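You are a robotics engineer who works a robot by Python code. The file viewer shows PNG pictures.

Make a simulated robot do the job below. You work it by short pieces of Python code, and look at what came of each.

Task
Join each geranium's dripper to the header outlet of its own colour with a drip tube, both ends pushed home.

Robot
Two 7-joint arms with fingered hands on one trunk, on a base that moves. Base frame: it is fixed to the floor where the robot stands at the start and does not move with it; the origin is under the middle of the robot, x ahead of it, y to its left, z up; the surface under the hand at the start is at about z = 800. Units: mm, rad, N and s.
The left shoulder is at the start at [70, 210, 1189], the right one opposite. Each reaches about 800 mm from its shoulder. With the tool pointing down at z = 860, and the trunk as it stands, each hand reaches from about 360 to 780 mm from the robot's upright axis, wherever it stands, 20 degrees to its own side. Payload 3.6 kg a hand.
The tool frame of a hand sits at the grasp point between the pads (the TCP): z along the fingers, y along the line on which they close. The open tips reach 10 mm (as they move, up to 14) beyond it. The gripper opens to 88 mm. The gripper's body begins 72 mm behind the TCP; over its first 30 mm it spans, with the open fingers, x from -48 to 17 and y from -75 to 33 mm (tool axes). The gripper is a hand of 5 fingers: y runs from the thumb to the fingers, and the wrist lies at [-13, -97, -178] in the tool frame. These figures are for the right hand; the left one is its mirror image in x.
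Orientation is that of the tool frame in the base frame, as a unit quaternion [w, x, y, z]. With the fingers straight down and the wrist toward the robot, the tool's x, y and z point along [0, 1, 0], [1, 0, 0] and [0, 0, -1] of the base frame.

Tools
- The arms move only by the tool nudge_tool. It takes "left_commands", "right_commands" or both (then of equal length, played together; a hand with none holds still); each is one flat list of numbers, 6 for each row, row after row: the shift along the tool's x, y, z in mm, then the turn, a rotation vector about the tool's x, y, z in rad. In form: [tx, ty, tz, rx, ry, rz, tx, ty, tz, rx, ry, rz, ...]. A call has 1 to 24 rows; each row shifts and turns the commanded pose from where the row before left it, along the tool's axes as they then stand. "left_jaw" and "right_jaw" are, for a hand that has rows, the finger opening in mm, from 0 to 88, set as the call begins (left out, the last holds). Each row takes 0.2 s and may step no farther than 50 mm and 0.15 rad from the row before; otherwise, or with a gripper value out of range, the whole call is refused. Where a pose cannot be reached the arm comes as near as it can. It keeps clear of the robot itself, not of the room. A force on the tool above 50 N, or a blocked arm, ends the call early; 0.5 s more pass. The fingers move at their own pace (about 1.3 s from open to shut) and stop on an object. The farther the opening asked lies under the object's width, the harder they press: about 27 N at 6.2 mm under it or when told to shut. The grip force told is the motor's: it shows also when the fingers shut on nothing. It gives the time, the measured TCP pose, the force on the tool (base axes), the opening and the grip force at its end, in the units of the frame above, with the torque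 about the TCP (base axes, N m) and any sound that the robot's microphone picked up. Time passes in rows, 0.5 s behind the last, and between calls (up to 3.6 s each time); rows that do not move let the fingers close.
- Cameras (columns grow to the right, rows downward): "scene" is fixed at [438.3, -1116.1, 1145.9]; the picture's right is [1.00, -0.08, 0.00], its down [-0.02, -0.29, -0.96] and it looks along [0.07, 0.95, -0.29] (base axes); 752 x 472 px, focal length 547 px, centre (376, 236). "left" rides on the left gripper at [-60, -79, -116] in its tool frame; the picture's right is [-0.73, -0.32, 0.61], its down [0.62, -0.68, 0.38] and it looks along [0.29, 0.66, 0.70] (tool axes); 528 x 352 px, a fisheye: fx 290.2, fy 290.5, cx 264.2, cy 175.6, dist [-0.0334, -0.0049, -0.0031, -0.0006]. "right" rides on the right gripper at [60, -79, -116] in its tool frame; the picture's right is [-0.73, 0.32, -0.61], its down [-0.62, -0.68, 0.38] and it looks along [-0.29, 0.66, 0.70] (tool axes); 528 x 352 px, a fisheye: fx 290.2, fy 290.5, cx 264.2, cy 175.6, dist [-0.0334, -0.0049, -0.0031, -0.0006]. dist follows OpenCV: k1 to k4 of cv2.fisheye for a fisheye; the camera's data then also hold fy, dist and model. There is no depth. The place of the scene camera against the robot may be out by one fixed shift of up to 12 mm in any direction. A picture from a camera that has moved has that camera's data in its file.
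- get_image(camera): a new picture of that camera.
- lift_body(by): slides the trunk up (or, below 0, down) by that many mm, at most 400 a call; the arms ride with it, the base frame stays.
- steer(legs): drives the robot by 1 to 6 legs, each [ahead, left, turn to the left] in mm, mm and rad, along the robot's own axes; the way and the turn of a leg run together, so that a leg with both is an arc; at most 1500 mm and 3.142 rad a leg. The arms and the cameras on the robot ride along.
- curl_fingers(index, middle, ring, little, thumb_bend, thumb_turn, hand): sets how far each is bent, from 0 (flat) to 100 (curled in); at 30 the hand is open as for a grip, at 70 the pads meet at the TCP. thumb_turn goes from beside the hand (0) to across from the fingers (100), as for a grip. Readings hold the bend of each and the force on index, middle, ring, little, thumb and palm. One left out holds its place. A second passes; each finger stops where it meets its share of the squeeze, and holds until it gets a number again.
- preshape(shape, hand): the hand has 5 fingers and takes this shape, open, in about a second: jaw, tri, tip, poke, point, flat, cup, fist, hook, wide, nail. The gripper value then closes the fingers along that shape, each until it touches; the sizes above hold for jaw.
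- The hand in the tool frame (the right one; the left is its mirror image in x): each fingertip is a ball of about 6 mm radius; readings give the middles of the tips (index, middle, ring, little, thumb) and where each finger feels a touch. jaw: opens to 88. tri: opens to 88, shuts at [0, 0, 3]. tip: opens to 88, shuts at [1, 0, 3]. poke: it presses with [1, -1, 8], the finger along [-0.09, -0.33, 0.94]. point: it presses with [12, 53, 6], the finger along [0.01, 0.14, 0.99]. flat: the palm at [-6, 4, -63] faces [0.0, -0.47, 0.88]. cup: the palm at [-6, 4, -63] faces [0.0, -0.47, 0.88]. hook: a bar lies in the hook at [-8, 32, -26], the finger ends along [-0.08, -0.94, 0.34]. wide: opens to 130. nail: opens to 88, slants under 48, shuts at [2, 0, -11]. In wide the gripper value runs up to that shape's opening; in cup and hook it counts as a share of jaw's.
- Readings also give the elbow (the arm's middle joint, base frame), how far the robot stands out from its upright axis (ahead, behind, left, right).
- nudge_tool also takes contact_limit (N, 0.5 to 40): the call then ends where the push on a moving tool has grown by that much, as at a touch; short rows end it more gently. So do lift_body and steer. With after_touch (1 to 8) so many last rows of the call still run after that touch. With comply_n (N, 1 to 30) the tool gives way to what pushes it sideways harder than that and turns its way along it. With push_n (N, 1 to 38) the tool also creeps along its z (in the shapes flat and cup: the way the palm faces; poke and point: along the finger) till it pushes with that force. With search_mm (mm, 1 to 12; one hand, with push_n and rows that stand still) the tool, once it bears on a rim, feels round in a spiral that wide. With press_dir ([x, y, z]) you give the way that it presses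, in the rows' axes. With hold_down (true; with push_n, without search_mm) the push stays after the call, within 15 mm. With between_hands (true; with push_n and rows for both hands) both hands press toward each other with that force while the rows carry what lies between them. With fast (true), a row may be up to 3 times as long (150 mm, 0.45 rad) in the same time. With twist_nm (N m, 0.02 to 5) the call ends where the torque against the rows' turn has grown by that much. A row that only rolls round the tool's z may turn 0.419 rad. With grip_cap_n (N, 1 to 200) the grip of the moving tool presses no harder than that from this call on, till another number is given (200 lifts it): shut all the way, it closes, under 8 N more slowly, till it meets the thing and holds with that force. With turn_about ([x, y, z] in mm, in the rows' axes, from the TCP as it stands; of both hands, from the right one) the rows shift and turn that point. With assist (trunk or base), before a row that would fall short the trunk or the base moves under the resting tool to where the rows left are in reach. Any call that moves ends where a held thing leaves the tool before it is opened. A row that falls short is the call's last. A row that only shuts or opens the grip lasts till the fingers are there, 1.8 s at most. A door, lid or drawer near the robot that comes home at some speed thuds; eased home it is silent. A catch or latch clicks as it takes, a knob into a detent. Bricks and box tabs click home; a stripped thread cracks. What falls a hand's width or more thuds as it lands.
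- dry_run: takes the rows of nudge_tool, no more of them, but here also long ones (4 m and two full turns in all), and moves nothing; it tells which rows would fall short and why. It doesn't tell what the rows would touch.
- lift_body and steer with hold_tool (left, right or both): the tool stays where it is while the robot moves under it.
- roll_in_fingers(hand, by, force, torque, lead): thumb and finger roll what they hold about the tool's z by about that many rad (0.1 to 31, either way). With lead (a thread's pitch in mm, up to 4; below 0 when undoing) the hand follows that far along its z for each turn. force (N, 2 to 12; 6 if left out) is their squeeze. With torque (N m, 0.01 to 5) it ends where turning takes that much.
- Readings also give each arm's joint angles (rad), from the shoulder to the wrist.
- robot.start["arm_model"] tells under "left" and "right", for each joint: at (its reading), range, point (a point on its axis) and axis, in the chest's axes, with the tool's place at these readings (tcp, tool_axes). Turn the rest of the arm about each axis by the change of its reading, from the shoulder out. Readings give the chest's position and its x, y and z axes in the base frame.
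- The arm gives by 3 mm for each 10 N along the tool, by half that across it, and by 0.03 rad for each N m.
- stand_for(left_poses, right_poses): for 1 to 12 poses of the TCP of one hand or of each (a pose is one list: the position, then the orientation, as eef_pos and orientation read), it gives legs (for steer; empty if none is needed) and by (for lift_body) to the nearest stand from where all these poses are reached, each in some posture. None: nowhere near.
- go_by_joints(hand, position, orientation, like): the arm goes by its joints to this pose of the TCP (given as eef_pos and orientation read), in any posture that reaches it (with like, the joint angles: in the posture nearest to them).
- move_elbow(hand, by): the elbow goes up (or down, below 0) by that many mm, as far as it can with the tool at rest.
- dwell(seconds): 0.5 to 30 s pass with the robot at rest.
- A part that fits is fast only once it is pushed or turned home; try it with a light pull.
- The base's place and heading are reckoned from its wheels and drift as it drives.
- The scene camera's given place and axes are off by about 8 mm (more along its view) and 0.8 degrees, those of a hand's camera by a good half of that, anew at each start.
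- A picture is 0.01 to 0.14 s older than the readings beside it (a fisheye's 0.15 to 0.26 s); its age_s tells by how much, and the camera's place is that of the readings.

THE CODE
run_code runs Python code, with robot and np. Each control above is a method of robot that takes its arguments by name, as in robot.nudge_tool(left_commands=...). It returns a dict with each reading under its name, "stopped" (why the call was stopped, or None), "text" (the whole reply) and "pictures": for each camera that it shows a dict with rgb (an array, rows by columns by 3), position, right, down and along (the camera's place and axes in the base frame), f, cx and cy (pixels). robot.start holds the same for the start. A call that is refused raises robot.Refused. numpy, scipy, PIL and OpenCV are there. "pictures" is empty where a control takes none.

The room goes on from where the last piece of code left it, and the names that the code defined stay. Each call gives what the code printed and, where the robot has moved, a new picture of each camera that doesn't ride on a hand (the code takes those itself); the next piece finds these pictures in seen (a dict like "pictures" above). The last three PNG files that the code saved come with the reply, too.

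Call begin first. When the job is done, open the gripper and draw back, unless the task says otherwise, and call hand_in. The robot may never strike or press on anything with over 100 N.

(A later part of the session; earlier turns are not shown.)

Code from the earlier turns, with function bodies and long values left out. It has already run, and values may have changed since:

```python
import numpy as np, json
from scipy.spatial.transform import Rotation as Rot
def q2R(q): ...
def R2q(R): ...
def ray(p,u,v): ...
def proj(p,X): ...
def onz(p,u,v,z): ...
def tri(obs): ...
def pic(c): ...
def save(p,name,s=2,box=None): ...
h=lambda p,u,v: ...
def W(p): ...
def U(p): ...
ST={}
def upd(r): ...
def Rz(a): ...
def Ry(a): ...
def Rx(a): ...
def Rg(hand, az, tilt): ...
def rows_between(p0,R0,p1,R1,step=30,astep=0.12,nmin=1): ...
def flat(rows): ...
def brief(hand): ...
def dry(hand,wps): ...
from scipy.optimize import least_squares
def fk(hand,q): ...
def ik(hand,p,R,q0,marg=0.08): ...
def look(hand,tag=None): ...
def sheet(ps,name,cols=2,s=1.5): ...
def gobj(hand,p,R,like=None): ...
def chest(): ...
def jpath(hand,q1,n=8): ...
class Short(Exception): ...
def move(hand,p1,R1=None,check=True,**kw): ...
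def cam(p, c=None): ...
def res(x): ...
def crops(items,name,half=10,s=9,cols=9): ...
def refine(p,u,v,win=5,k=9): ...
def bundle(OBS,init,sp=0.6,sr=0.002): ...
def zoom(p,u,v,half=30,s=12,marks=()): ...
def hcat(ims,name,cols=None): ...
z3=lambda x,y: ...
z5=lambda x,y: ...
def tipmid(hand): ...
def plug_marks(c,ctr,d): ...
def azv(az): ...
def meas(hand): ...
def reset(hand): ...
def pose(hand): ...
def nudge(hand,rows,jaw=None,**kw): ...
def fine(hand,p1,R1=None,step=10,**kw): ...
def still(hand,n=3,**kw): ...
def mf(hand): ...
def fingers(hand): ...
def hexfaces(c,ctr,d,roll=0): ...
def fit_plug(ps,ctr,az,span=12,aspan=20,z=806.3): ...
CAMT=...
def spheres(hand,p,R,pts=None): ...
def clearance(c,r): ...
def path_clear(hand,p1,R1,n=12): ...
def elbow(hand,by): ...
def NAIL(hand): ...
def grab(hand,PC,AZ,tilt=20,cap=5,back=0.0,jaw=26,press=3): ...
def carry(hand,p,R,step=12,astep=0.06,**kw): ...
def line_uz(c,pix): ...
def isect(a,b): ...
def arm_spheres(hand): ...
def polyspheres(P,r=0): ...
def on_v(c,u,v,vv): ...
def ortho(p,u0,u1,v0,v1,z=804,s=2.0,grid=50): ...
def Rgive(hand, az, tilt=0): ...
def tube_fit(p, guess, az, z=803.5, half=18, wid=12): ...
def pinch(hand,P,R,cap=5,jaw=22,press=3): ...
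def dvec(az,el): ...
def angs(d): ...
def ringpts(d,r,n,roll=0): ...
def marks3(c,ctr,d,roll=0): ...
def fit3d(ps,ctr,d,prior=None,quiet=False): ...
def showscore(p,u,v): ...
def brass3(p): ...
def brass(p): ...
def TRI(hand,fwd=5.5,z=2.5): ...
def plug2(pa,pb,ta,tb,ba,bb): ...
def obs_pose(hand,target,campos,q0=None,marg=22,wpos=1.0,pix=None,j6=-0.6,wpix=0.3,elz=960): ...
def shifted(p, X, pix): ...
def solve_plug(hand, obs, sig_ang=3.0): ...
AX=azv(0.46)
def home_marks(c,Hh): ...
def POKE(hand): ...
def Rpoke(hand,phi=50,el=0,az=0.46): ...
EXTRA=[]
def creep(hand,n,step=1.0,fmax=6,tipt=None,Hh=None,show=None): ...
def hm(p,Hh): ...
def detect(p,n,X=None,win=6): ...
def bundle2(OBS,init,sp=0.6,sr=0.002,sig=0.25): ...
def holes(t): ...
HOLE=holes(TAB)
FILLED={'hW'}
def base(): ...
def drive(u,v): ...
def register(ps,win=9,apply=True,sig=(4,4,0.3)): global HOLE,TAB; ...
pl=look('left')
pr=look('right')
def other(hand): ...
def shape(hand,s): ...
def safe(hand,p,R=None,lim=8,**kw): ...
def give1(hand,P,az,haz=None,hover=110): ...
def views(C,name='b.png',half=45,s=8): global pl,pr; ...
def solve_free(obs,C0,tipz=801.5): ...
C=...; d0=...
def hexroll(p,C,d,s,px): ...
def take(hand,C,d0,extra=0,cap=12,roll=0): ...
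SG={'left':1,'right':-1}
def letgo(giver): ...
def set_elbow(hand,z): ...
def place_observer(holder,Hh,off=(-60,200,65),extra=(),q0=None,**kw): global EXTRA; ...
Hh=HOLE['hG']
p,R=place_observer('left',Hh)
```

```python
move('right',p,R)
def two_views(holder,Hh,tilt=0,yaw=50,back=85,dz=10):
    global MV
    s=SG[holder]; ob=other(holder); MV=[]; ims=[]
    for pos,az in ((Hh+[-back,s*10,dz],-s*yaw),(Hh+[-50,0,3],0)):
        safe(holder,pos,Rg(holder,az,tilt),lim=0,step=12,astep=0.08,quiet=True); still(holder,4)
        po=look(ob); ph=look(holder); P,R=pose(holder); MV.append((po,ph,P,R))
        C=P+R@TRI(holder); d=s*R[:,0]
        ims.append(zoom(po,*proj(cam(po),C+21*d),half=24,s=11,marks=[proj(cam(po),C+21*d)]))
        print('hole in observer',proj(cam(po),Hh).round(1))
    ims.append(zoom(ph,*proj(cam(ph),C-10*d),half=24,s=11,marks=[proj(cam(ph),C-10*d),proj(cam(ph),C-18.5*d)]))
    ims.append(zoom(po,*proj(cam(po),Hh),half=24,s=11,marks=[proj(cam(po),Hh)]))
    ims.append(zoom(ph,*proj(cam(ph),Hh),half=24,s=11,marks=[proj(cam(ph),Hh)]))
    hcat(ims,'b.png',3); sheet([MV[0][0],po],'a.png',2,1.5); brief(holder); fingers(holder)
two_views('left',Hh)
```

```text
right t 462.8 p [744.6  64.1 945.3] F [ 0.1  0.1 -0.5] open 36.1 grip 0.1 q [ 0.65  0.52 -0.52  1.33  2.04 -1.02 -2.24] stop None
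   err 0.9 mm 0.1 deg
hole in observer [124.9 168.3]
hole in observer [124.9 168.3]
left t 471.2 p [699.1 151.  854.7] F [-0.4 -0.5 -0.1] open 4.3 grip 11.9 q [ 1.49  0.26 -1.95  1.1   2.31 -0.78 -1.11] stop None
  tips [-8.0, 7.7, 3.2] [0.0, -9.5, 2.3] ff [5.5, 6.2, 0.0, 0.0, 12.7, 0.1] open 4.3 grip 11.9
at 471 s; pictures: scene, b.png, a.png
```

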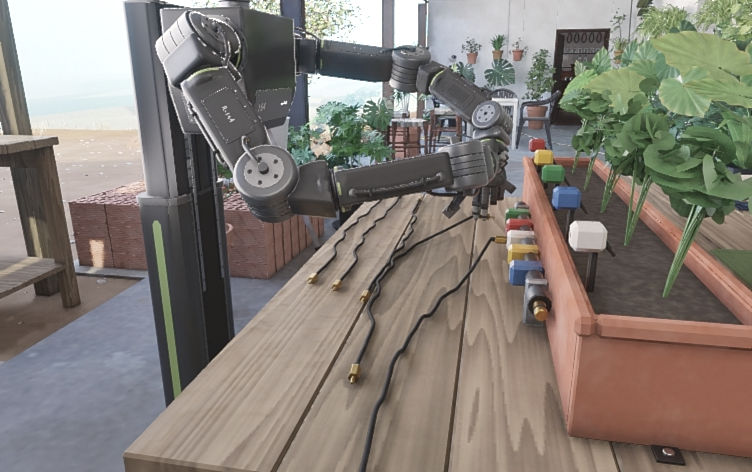

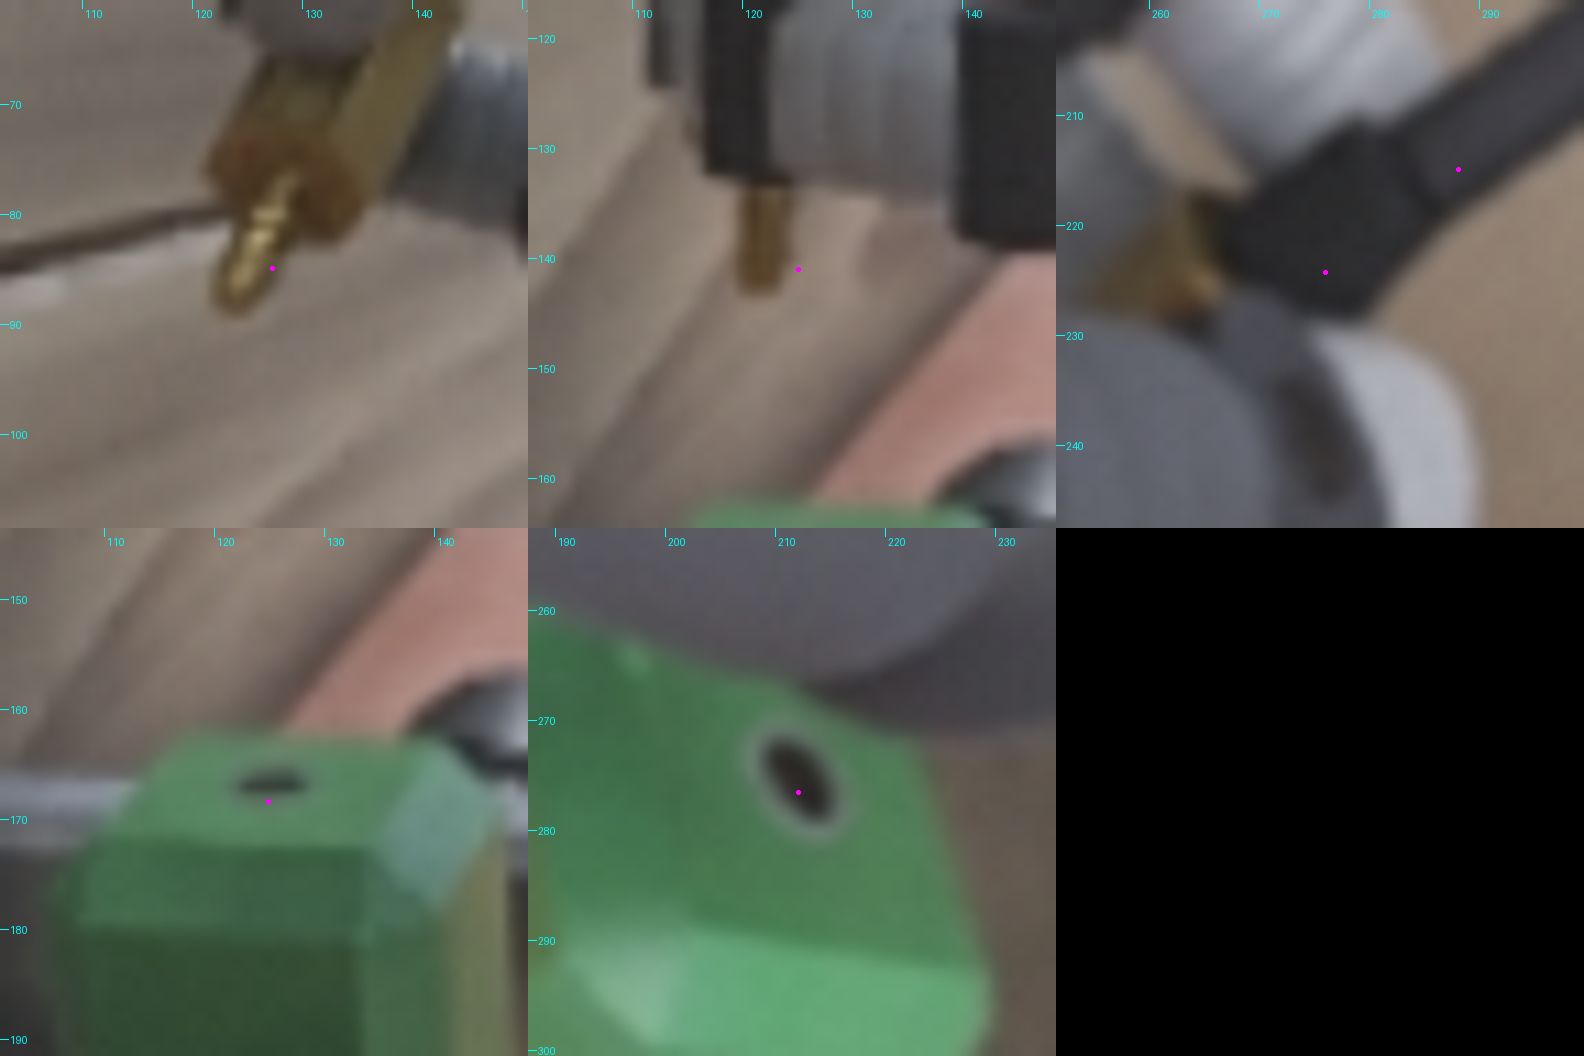

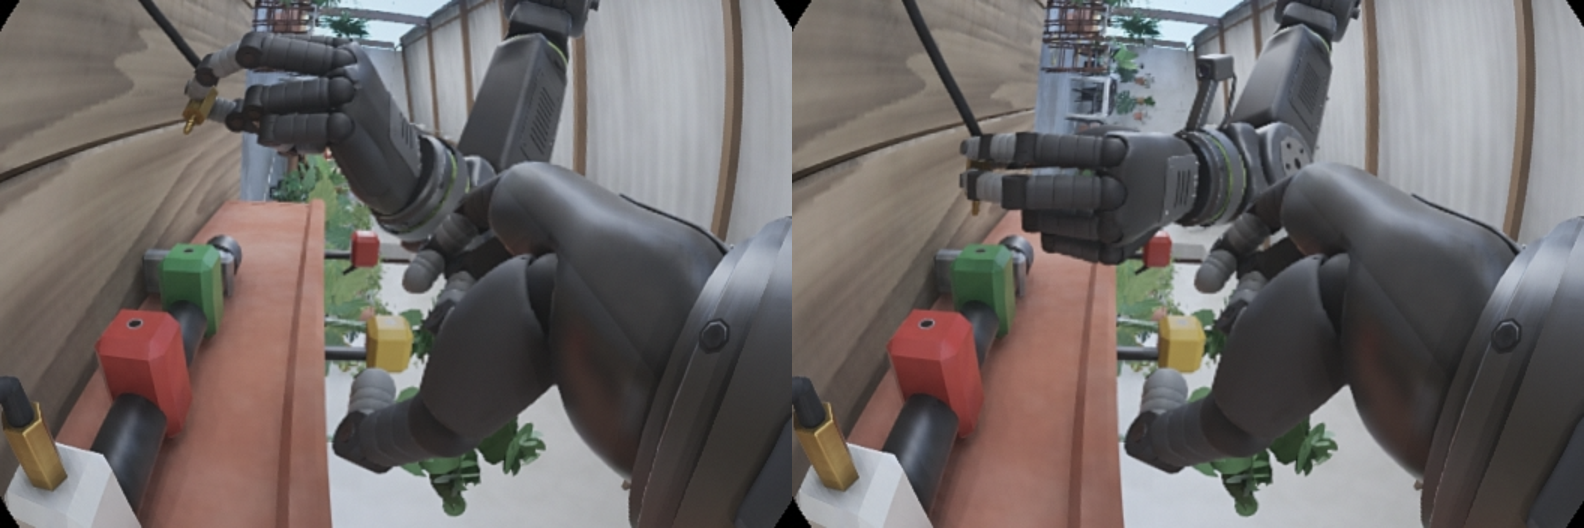

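```python
def solve_held(holder,Hh,tip1,front1,tip2,boot,rear,hole_o,hole_h):
    s=SG[holder]; (po1,ph1,P1,R1),(po2,ph2,P2,R2)=MV
    co=shifted(po2,Hh,hole_o); co1=cam(po1); co1['position']=co1['position']+co['position']-cam(po2)['position']
    # the holder's own view of the hole corrects the holder's place
    c=cam(ph2); Pm,Rm=U(ph2['position']),None
    ch=shifted(ph2,Hh,hole_h) if hole_h else c
    def rel(c_,P,R):
        q=dict(c_); q['position']=R.T@(c_['position']-P)
        for k in('right','down','along'): q[k]=R.T@c_[k]
        return q
    own=dict(c); M=CAMT[holder][1]; 
    own=rel(c,*ph2['meas'])
    obs=[(rel(co1,P1,R1),21,tip1,1.0),(rel(co,P2,R2),21,tip2,0.7),(own,-18.5,boot,1.5),(own,-10,rear,1.5)]
    if front1: obs.append((rel(co1,P1,R1),10,front1,1.0))
    def model(x):
        d=np.array([s,np.tan(np.radians(x[3])),np.tan(np.radians(x[4]))]); return x[:3],d/np.linalg.norm(d)
    def f(x):
        C,d=model(x); o=[]
        for c_,t,px,sg in obs: o+=list((proj(c_,C+t*d)-px)/sg)
        return np.r_[o,(x[:3]-TRI(holder))/5,x[3:]/8]
    r=least_squares(f,np.r_[TRI(holder),0,0]); C,d=model(r.x)
    print('in tool: C',C.round(1),'tip',(C+21*d).round(1),'yaw/pitch',r.x[3:].round(1),'res',r.fun[:-5].round(1))
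    print('observer shift',(co['position']-cam(po2)['position']).round(1),'own shift',(ch['position']-c['position']).round(1),'meas-est',(ph2['meas'][0]-P2).round(1))
    return C+21*d,d,co
_look=look
def look(hand,tag=None):
    p=_look(hand,tag); p['meas']=meas(hand); return p
MV[1][1]['meas']=meas('left')
tipt,dt,co=solve_held('left',Hh,(123.6,87.8),(128.3,77.2),(121.6,143.2),(282.5,215.8),(271,223.5),(125.2,166.8),(212.2,275.3))
def aligned(holder,dt,R):
    a=R@dt; v=np.cross(a,AX); return Rot.from_rotvec(v/np.linalg.norm(v)*np.arcsin(np.linalg.norm(v))).as_matrix()@R
Rn=aligned('left',dt,pose('left')[1])
fine('left',Hh-3*AX-Rn@tipt,Rn,step=5); still('left',2)
r=creep('left',12,1.2,9,tipt,Hh,show=[0,1,4])
pr=look('right'); hcat([zoom(pr,*proj(co,Hh),half=30,s=12,marks=[proj(co,np.array([Hh-25*AX,Hh]))])],'b.png')
```

```text
in tool: C [8.8 0.8 4.2] tip [29.7 -1.   5.6] yaw/pitch [-4.9  3.9] res [-0.6 -0.5  1.1 -0.4 -0.5 -0.4  0.   1.4 -0.8 -0.8]
observer shift [ 1.2 -0.5 -0.2] own shift [ 0.4  0.7 -0.1] meas-est [-0.  -0.2  0.3]
meas [-2.8  1.6 -1. ] F [ 0.1 -0.1 -0.2] ff [ 5.6  6.2 12.5] tips [-8.0, 7.7, 3.2] [7.8, 10.1, 4.0] [0.0, -9.5, 2.3] 
meas [-0.1  1.5 -0.6] F [ 0.2 -0.  -0.2] ff [ 5.5  6.2 12.7] tips [-8.0, 7.7, 3.2] [7.8, 10.1, 4.0] [0.0, -9.5, 2.3] 
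meas [1.2 0.9 0.2] F [-0.2 -0.3  0.2] ff [ 5.7  6.8 12.8] tips [-8.0, 7.7, 3.2] [7.8, 10.1, 4.0] [0.0, -9.5, 2.3] 
meas [ 1.1  1.7 -0.2] F [-1.2 -0.8  0.2] ff [ 5.6  7.3 12.8] tips [-8.0, 7.7, 3.2] [7.8, 10.1, 4.0] [0.0, -9.5, 2.3] 
meas [ 2.   1.2 -1. ] F [-2.3 -0.6  0.6] ff [ 5.6  7.4 12.8] tips [-8.0, 7.7, 3.2] [7.8, 10.1, 4.0] [0.0, -9.5, 2.3] 
meas [ 2.4  1.4 -1.2] F [-2.7 -0.8  1. ] ff [ 5.6  7.5 12.7] tips [-8.0, 7.7, 3.2] [7.8, 10.1, 4.0] [0.0, -9.5, 2.3] 
meas [ 3.   1.3 -1.2] F [-4.1 -0.8  0.4] ff [ 5.6  7.1 12.6] tips [-8.0, 7.7, 3.2] [7.8, 10.1, 4.0] [-0.9, -9.1, 2.3] 
meas [ 4.2  1.9 -1.3] F [-5.1 -0.8  0.4] ff [ 5.5  7.2 12.5] tips [-8.0, 7.7, 3.2] [7.8, 10.1, 4.0] [-0.9, -9.1, 2.3] 
meas [ 4.9  0.6 -0.4] F [-5.6 -0.9  0.7] ff [ 5.6  6.9 12.6] tips [-8.2, 9.5, 3.3] [7.8, 10.1, 4.0] [-0.9, -9.1, 2.3] 
meas [ 5.4  1.4 -1.2] F [-6.5 -1.   1. ] ff [ 5.8  7.  12.5] tips [-8.2, 9.5, 3.3] [7.8, 10.1, 4.0] [-1.4, -9.4, 3.3] 
meas [ 5.8  1.3 -1.1] F [-8.  -0.8  0.5] ff [ 5.9  6.9 12.4] tips [-8.2, 9.5, 3.3] [7.8, 10.1, 4.0] [-1.4, -9.4, 3.3] 
meas [ 8.2  0.8 -0.4] F [-8.7 -1.5  0.2] ff [ 5.9  7.9 12.2] tips [-8.2, 9.5, 3.3] [7.8, 10.1, 4.0] [-1.4, -9.4, 3.3]
at 484 s; pictures: scene, b.png
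```

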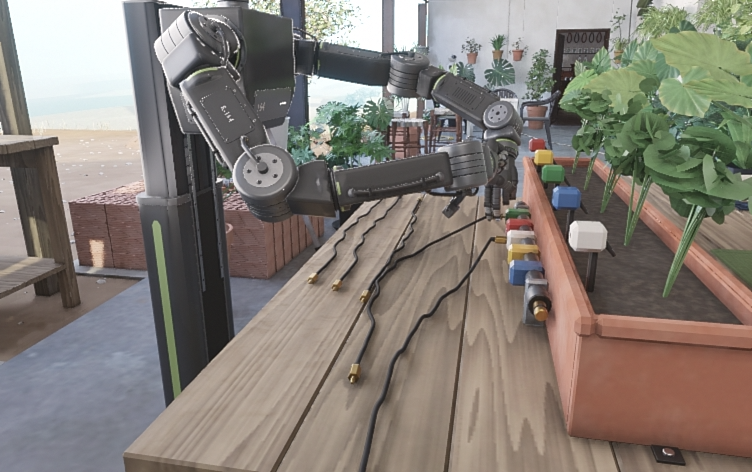

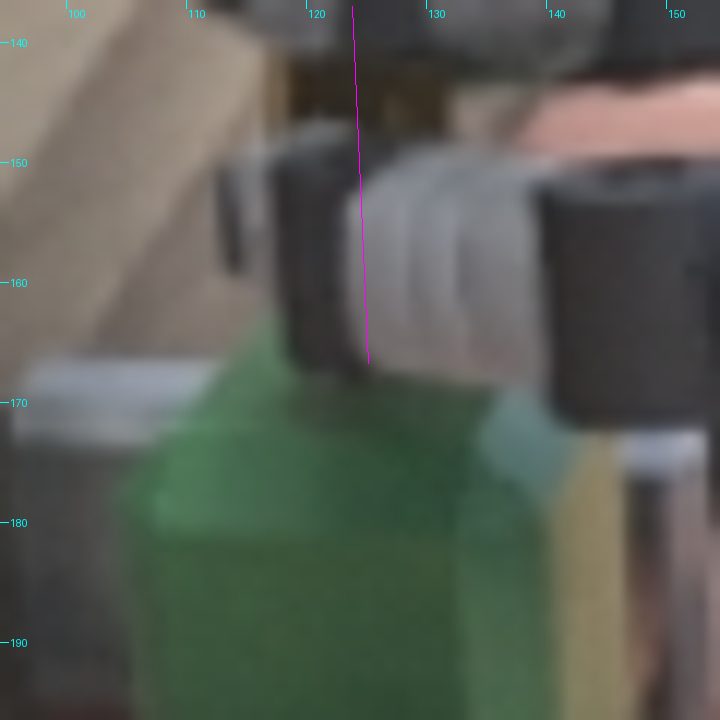

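```python
def release(holder,n_back=3):
    P,R=pose(holder); F=-mf(holder)[0]
    r=nudge(holder,[list(R.T@(-AX*max(F-3,0)/2.2/3))+[0,0,0]]*3+[[0]*6]*3); print('eased to',mf(holder))
    still(holder,6,jaw=30,grip_cap_n=200); reset(holder)
    fine(holder,pose(holder)[0]-8*AX+[0,0,2]); fine(holder,pose(holder)[0]+[-8,0,40])
r=creep('left',8,1.2,14,tipt,Hh,show=[0,1,4])
release('left')
move('left',pose('left')[0]+[-40,15,15],quiet=True); shape('left','poke')
R=Rpoke('left',55,-8); p=Hh-[55,0,0]-R@POKE('left')
safe('left',p+[-15,5,20],R); fine('left',p,R); still('left'); brief('left')
def sockviews(Hh):
    global pl,pr
    pl=look('left'); pr=look('right'); sheet([pl,pr],'a.png',2,1.5)
    hcat([zoom(p,*proj(cam(p),Hh-20*AX),half=40,s=9,marks=[proj(cam(p),np.array([Hh-20*AX,Hh])),proj(cam(p),Hh-33*AX)]) for p in (pl,pr)],'b.png')
sockviews(Hh)
```

```text
meas [ 9.   1.4 -2. ] F [-10.4  -1.9   0.9] ff [ 6.9  7.8 12.1] tips [-8.2, 9.5, 3.3] [7.8, 10.1, 4.0] [-3.5, -9.4, 3.3] 
meas [10.2 -0.7 -1.3] F [-11.3  -2.2   0.1] ff [ 7.7  7.5 12.1] tips [-8.2, 10.5, 4.1] [7.8, 10.1, 4.0] [-4.2, -8.0, 2.7] 
meas [10.2 -0.8 -1.2] F [-11.2  -2.3   0.3] ff [ 7.8  7.6 12.1] tips [-8.2, 10.5, 4.1] [7.8, 10.1, 4.0] [-4.2, -8.0, 2.7] 
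meas [11.5 -1.2 -1.5] F [-11.9  -1.7  -0.1] ff [ 8.3  7.2 12.4] tips [-8.2, 10.5, 4.1] [7.8, 10.1, 4.0] [-4.2, -8.0, 2.7] 
meas [10.7 -0.4 -0.3] F [-14.4  -1.2  -0. ] ff [ 8.5  6.7 12.8] tips [-9.4, 10.0, 3.2] [7.8, 10.1, 4.0] [-4.6, -7.4, 3.0] 
eased to [-5.39 -2.24 -0.03]
left t 500.6 p [672.  158.6 873.9] F [ 0.7 -0.5  0.4] open 0.0 grip 0.1 q [ 1.54  0.49 -2.07  1.85  0.54 -0.51 -0.7 ] stop None
   err 0.7 mm 0.3 deg
left t 502.3 p [686.6 153.2 853. ] F [ 0.2  0.4 -0.8] open 0.0 grip 0.0 q [ 1.5   0.44 -2.08  1.74  0.54 -0.47 -0.72] stop None
at 502 s; pictures: scene, a.png, b.png
```

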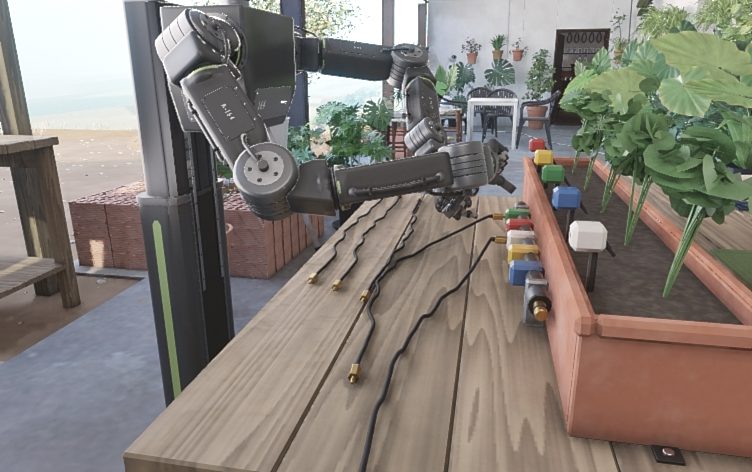

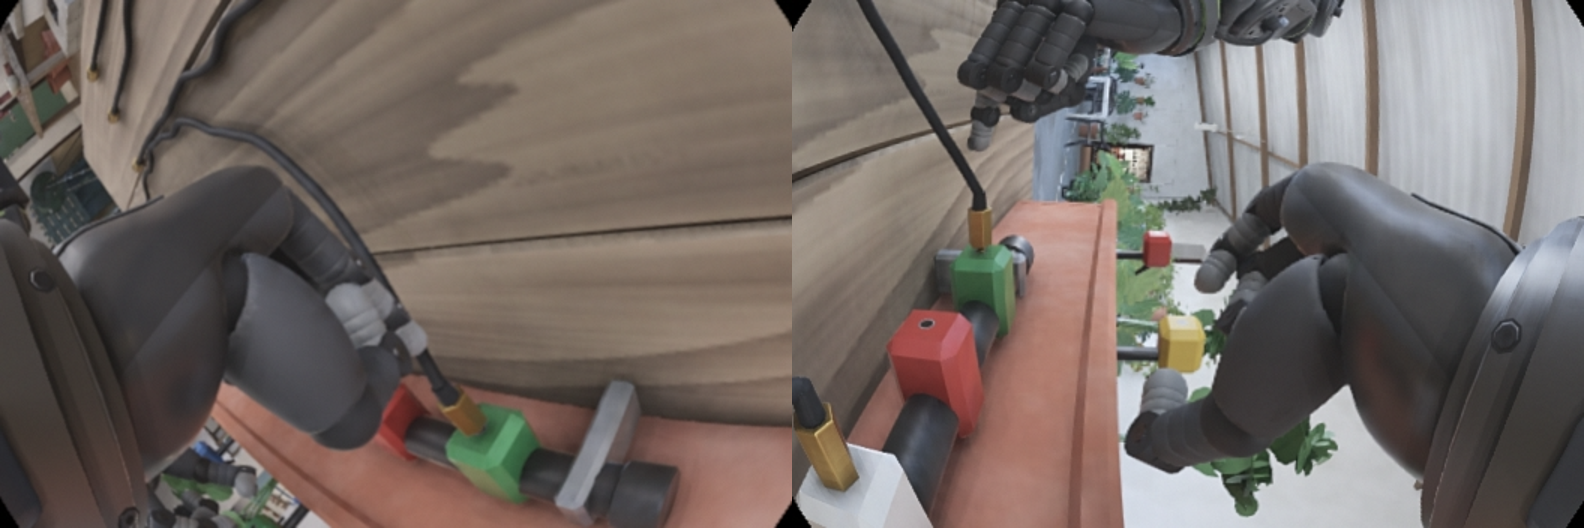

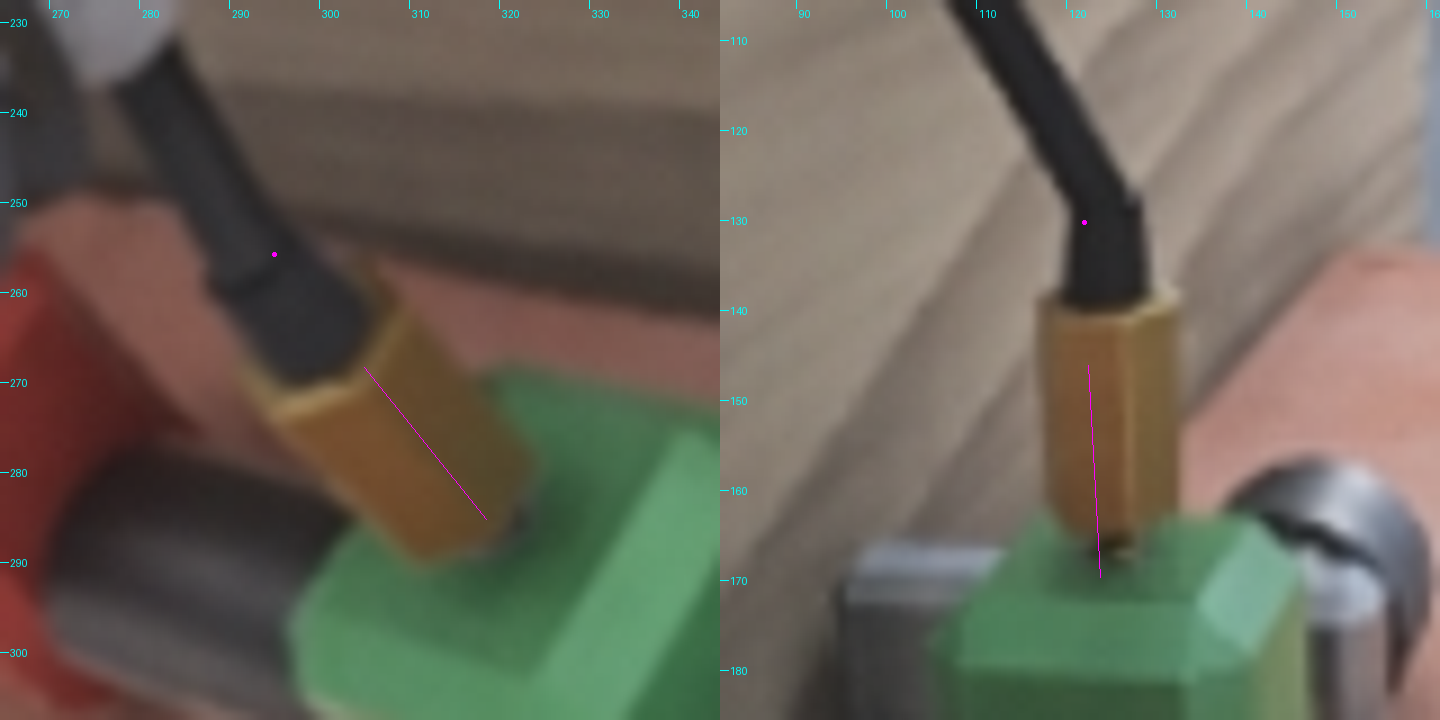

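```python
def poke(hand,Hh,off=(0,0),fmax=27,start=43):
    R=pose(hand)[1]; T_=POKE(hand)
    fine(hand,Hh-start*AX+[0,off[0],off[1]]-R@T_,R,step=3)
    r=nudge(hand,[list(R.T@(AX*1.0))+[0,0,0]]*14,contact_limit=3); print('touch at',(meas(hand)[0]+R@T_-Hh).round(1),bool(r['stopped']))
    for i in range(20):
        r=nudge(hand,[list(R.T@(AX*1.3))+[0,0,0]]+[[0]*6]*2); F=mf(hand); P,Rm=meas(hand); tip=np.array(ST[hand+'_fingertips'][0])
        X=P+Rm@tip-Hh; print('ball',X.round(1),'F',F.round(1),tip,r['stopped'] or '')
        if r['stopped'] or -F[0]>fmax or np.hypot(*X[1:])>10: break
    still(hand,2)
    nudge(hand,[list(R.T@(-AX*6))+[0,0,0]]*6); reset(hand); still(hand)
poke('left',Hh,(0,0))
sockviews(Hh)
```

```text
touch at [-38.1   0.4   0.1] True
ball [-42.7  -0.6   0.7] F [-2.8  0.   0.1] [-2.1  0.5  2.5] 
ball [-40.   -0.5   0.3] F [-3.3 -0.3 -0.6] [-2.1  0.5  2.5] 
ball [-40.    1.2   2.2] F [-3.7 -0.6 -0.6] [-2.2 -1.7  2.2] 
ball [-40.   -0.5   0.8] F [-4.6  0.3 -0.1] [-1.8  0.2  2.6] 
ball [-39.   -1.   -0.8] F [-6.8  0.6  0.2] [-1.6  1.3  2.7] 
ball [-39.1  -0.7  -1. ] F [-8.3 -0.   0.3] [-1.4  3.2  2.7] 
ball [-38.6   0.7  -0.1] F [-11.8  -0.1  -0.5] [-1.7  1.1  2.6] 
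ball [-38.2   0.7   1.6] F [-14.9   0.   -0.6] [-2.2 -0.2  1.5] 
ball [-37.1  -1.    0.8] F [-16.    0.8  -0.1] [-1.6  1.1  2.9] 
ball [-37.   -1.9   0.6] F [-17.8   0.9   0.2] [-1.6  1.1  2.9] 
ball [-33.5   0.   -0.6] F [-15.5   0.2  -0.6] [-1.6  1.1  2.9] 
ball [-33.2   1.    1. ] F [-16.4   0.7  -1.1] [-2.6 -1.5  2.1] 
ball [-33.2   0.4   0.6] F [-18.4   1.4  -1.2] [-2.  -0.7  2.1] 
ball [-32.7  -0.5  -1.4] F [-20.8   2.5  -1.5] [-1.9  1.2  2.7] 
ball [-32.5  -0.6  -1.7] F [-24.1   1.9  -1. ] [-1.9  1.2  2.7] 
ball [-32.4  -0.2  -1.4] F [-26.3   1.7  -2. ] [-1.9  1.2  2.7] 
ball [-32.3  -0.6  -1.6] F [-27.4   2.4  -1.7] [-1.9  1.2  2.7]
at 524 s; pictures: scene, a.png, b.png
```

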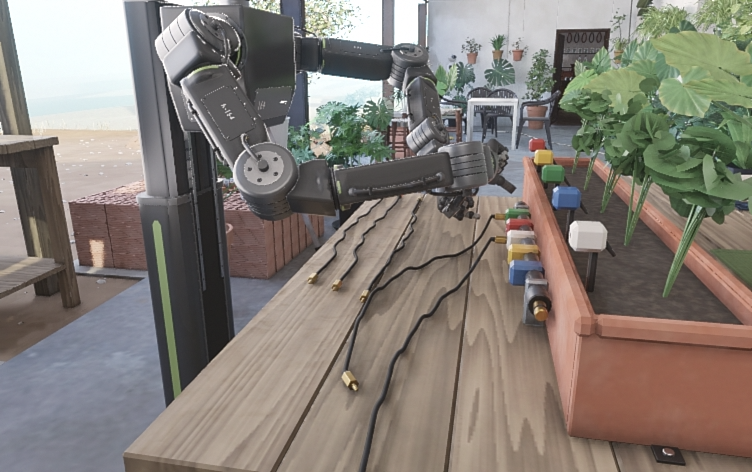

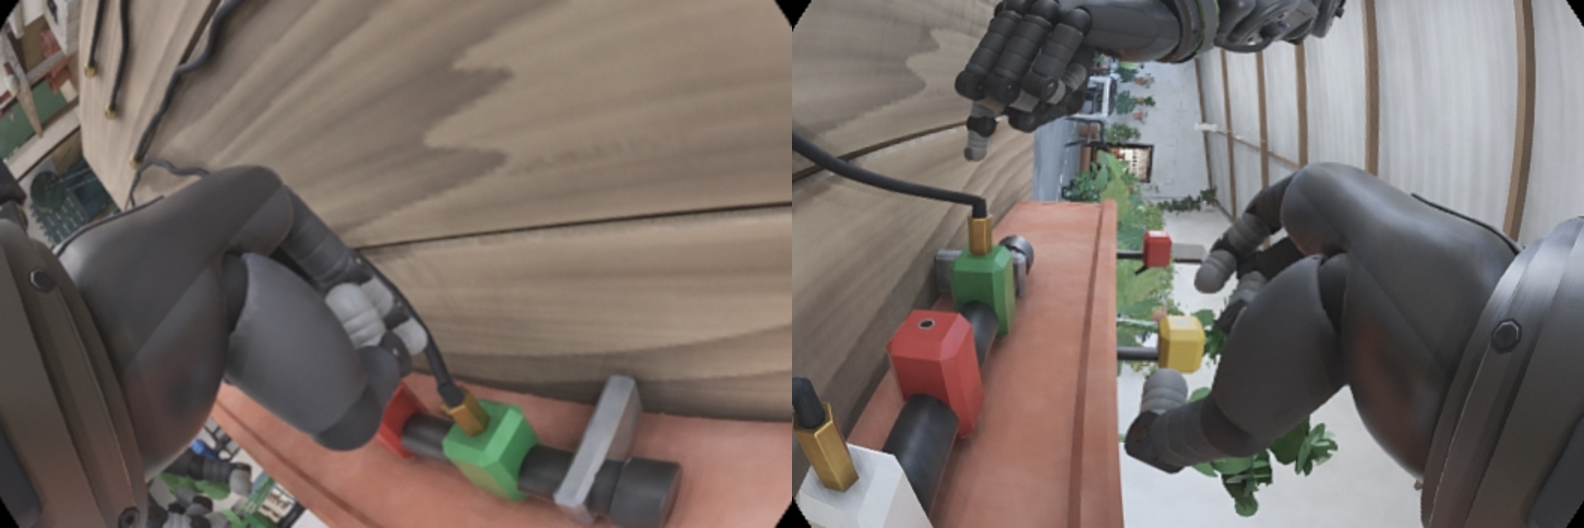

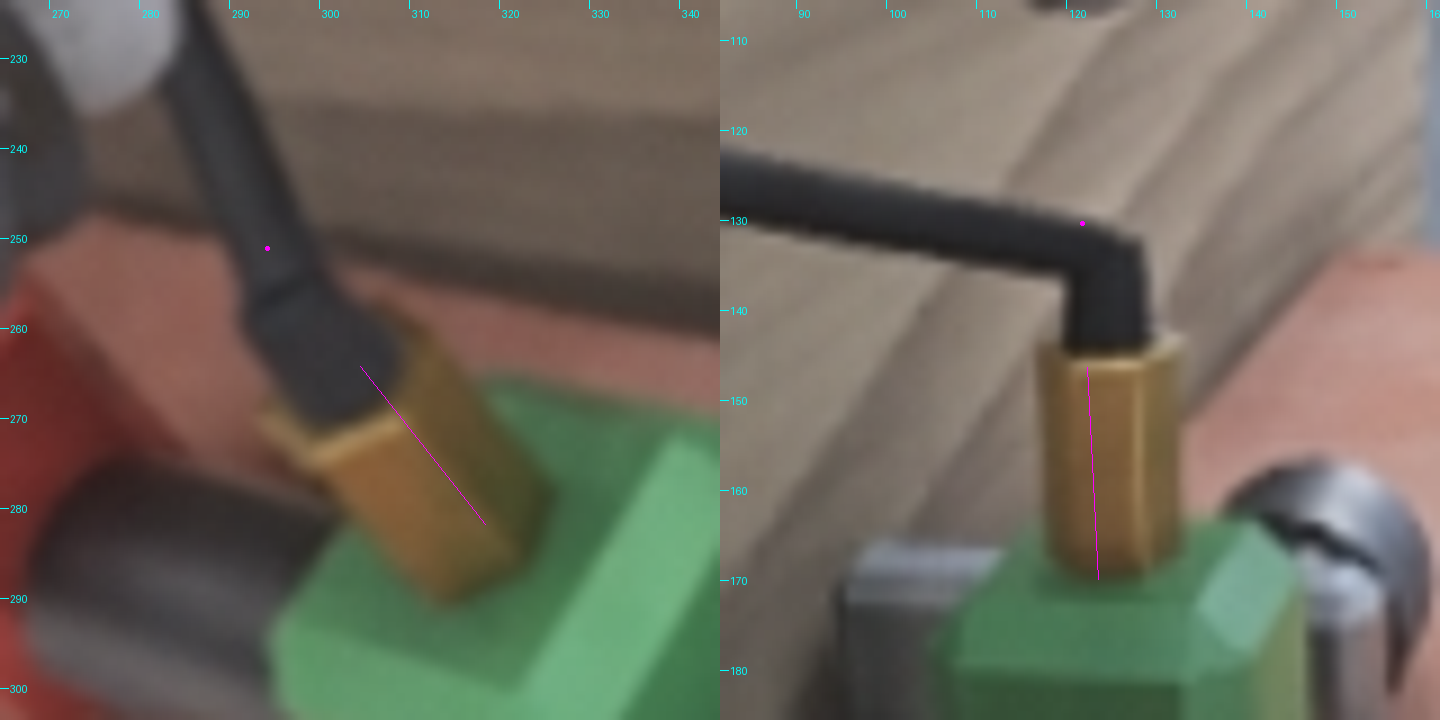

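```python
FILLED.add('hG')
def withdraw(holder):
    s=SG[holder]; ob=other(holder); b=base()[0]
    move(ob,pose(ob)[0]+[-70,-s*50,50],quiet=True); move(ob,[b[0]+480,b[1]-s*260,1000],Rg(ob,-s*60,0),quiet=True)
    move(holder,pose(holder)[0]+[-30,s*30,70],quiet=True); move(holder,[b[0]+480,b[1]+s*260,1000],Rg(holder,s*60,0),quiet=True); brief('left'); brief('right')
withdraw('left')
b=base()[0]
move('right',[400,b[1]-400,980],Rg('right',-10,0)); move('right',[370,b[1]-400,940],Rg('right',15,0)); still('right'); a1=look('right')
move('left',[400,b[1]+400,980],Rg('left',10,0)); move('left',[370,b[1]+400,940],Rg('left',-15,0)); still('left'); a2=look('left')
sheet([a1,a2],'a.png',1,2.5)
```

```text
left t 534.7 p [608.3 424.8 998.8] F [-0.6  0.7 -0.1] open 0.0 grip 0.2 q [ 1.69  1.34 -1.72  2.11  1.39 -0.91  0.32] stop None
right t 534.7 p [609.1 -96.  999.9] F [ 0.2  0.7 -0.5] open 36.1 grip 0.2 q [ 0.76  1.21 -0.64  2.12  1.27 -1.2   0.25] stop None
right t 537.0 p [ 401.9 -233.7  980.6] F [0.4 0.8 0.3] open 36.1 grip 0.1 q [ 0.81  2.05 -1.14  2.12  2.43 -1.08 -1.6 ] stop None
   err 3.0 mm 0.2 deg
right t 538.2 p [ 369.5 -237.4  939.8] F [-0.3  0.4  0. ] open 36.1 grip 0.1 q [ 0.78  1.96 -1.22  2.09  2.31 -1.26 -1.94] stop None
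   err 1.7 mm 0.3 deg
left t 541.7 p [399.6 562.6 980.1] F [-0.2  0.4  0. ] open 0.0 grip 0.1 q [ 1.62  1.99 -1.68  2.1   2.15 -1.36 -1.37] stop None
   err 1.6 mm 0.2 deg
left t 543.1 p [370.4 564.9 939.3] F [-0.3  0.   0.9] open 0.0 grip 0.1 q [ 1.26  1.92 -1.56  2.08  2.18 -1.39 -1.83] stop None
   err 1.1 mm 0.3 deg
at 544 s; pictures: scene, a.png
```

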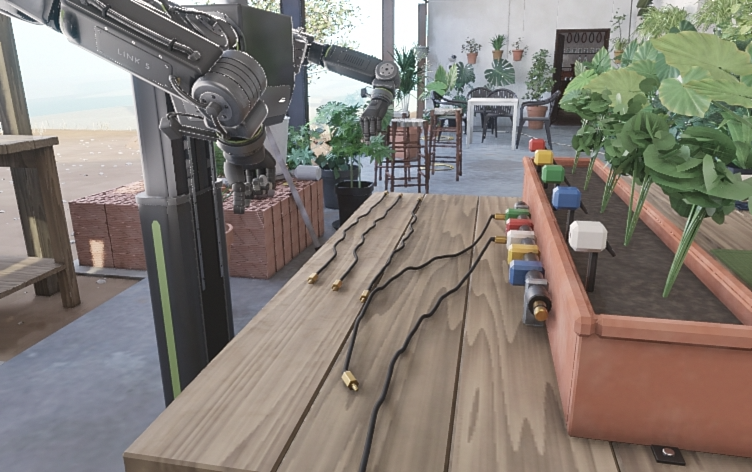

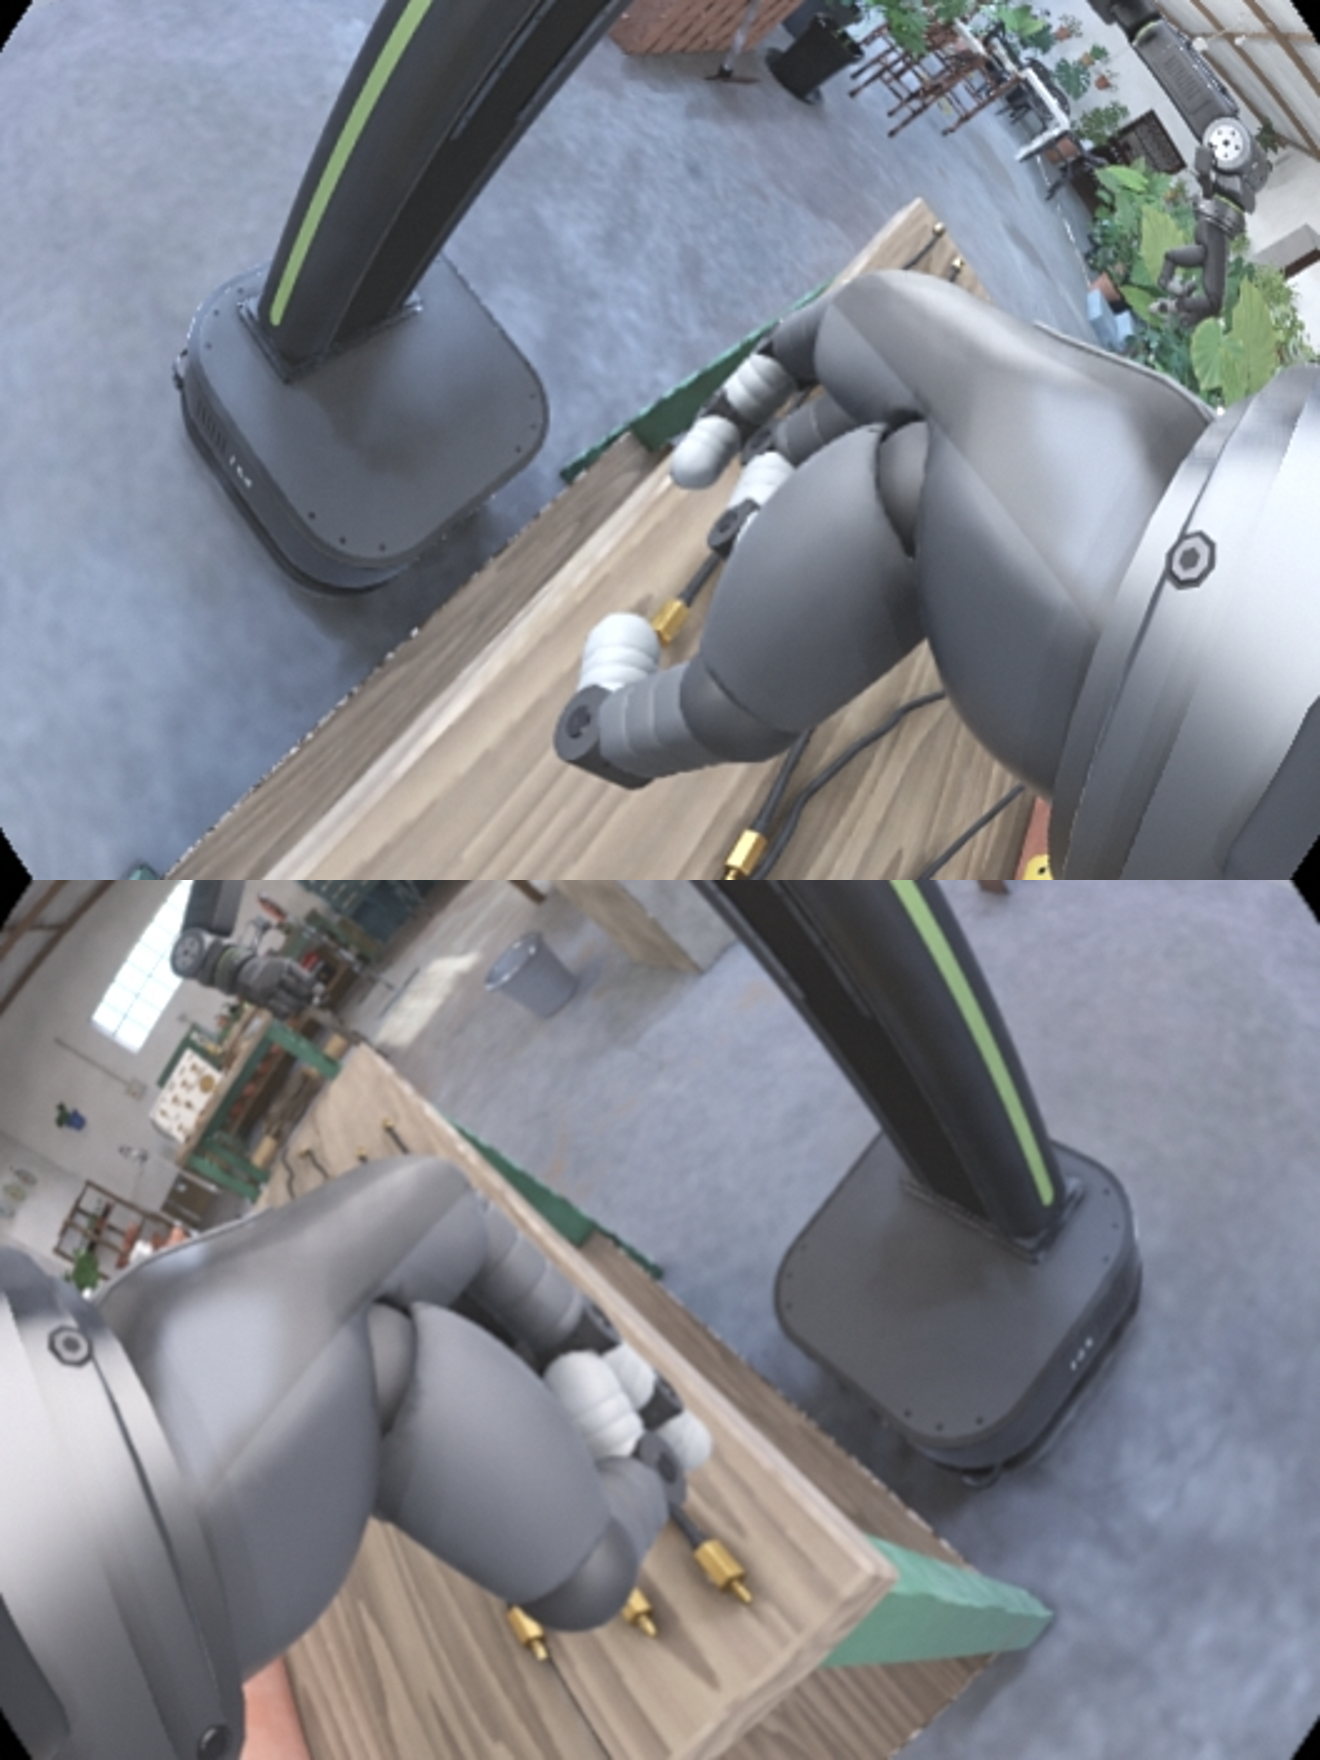

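```python
g=lambda p,x,y:(cam(p),(x+.5)/2.5-.5,(y%880+.5)/2.5-.5)
print(cam(a1)['position'],cam(a2)['position'],base())
print('foot',onz(*g(a2,1052,1613),0),onz(*g(a1,562,475),0))
print('screws',tri([g(a1,382,547),g(a2,790,1306)]),tri([g(a1,312,515),g(a2,803,1245)]))
for z in (50,150,250,300):
    print(z,'base front',onz(*g(a1,450,522),z).round(),onz(*g(a1,510,482),z).round(),onz(*g(a2,830,1368),z).round(),'bump',onz(*g(a1,470,520),z).round(),'shelf',onz(*g(a1,300,745),z).round(),onz(*g(a1,520,530),z).round(),onz(*g(a2,850,1462),z).round())
```

```text
[ 338.585 -329.168 1057.458] [ 335.735  657.563 1055.958] (array([129.608, 164.141]), 0.0020000000000000018)
foot [404.82  535.214   0.   ] [413.342 492.689   0.   ]
screws (array([315.549,  14.747, 251.795]), array([1.136, 1.136])) (array([234.454, -33.435, 255.458]), array([2.193, 2.193]))
50 base front [348. 220.  50.] [361. 358.  50.] [349.   2.  50.] bump [366. 251.  50.] shelf [ 442. -195.   50.] [431. 313.  50.] [440. 142.  50.]
150 base front [347. 166. 150.] [358. 290. 150.] [347.  67. 150.] bump [363. 193. 150.] shelf [ 432. -208.  150.] [422. 249. 150.] [429. 193. 150.]
250 base front [346. 111. 250.] [356. 222. 250.] [346. 132. 250.] bump [360. 136. 250.] shelf [ 421. -221.  250.] [413. 186. 250.] [419. 245. 250.]
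300 base front [346.  84. 300.] [355. 188. 300.] [345. 165. 300.] bump [359. 107. 300.] shelf [ 416. -228.  300.] [408. 154. 300.] [414. 270. 300.]
at 544 s; pictures: none, as the robot has not moved
```

```python
move('right',[450,b[1]-380,1000],Rg('right',-20,0),quiet=True); move('right',[b[0]+480,b[1]-230,1000],Rg('right',-70,0))
move('left',[450,b[1]+380,1000],Rg('left',20,0),quiet=True); move('left',[b[0]+480,b[1]+230,1000],Rg('left',70,0))
for bu,bv in ((155,250),(155,200),(130,250)):
    ch=np.array([bu+1.5,bv,1178]); print(bu,bv,ik('left',HOLE['dR']-[15,0,-3]-ch,Rg('left',-4,4),np.array([1.3,0.5,-1.57,0.93,1.98,-0.98,-1.09])))
drive(70,335)
move('left',[560,520,930],Rg('left',85,0)); move('right',[560,200,930],Rg('right',-85,0)); still('right')
pl=look('left'); pr=look('right'); register([pl,pr]); hcat([ortho(pl,400,640,250,580,s=2.4),ortho(pr,400,640,100,430,s=2.4)],'a.png')
```

```text
right t 548.3 p [609.3 -65.  999.9] F [ 0.2 -0.6  0.7] open 36.1 grip 0.0 q [ 0.85  1.12 -0.72  2.19  1.09 -1.32  0.56] stop None
   err 0.9 mm 0.2 deg
left t 552.4 p [ 610.7  393.  1002.4] F [-0.1 -0.   0.2] open 0.0 grip 0.1 q [ 1.11  1.2  -1.03  2.18  1.13 -1.21  0.62] stop None
   err 2.9 mm 0.2 deg
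155 250 (array([ 1.485,  0.405, -1.484,  0.876,  2.067, -1.276, -1.288]), np.float64(0.005425918438136919))
155 200 (array([ 1.48 ,  0.487, -1.471,  0.864,  2.084, -1.331, -1.368]), np.float64(0.0061189386274128075))
130 250 (array([ 1.532,  0.25 , -1.604,  0.553,  2.217, -1.334, -1.455]), np.float64(0.039706845354275745))
base [ 71.  337.7] -0.006 None
left t 558.5 p [559.9 520.1 931.1] F [-0.5 -0.5  0.9] open 0.0 grip 0.1 q [ 1.08  1.01 -1.24  2.19  0.74 -1.32  1.1 ] stop None
   err 1.1 mm 0.2 deg
right t 559.9 p [559.8 198.4 929.2] F [-0.   0.4 -0.8] open 36.1 grip 0.0 q [ 1.12  0.87 -1.3   2.17  0.69 -1.4   1.18] stop None
   err 1.8 mm 0.2 deg
register ['dY'] shift [ 0.46 -1.23 -0.01] res 0.1
at 561 s; pictures: scene, a.png
```

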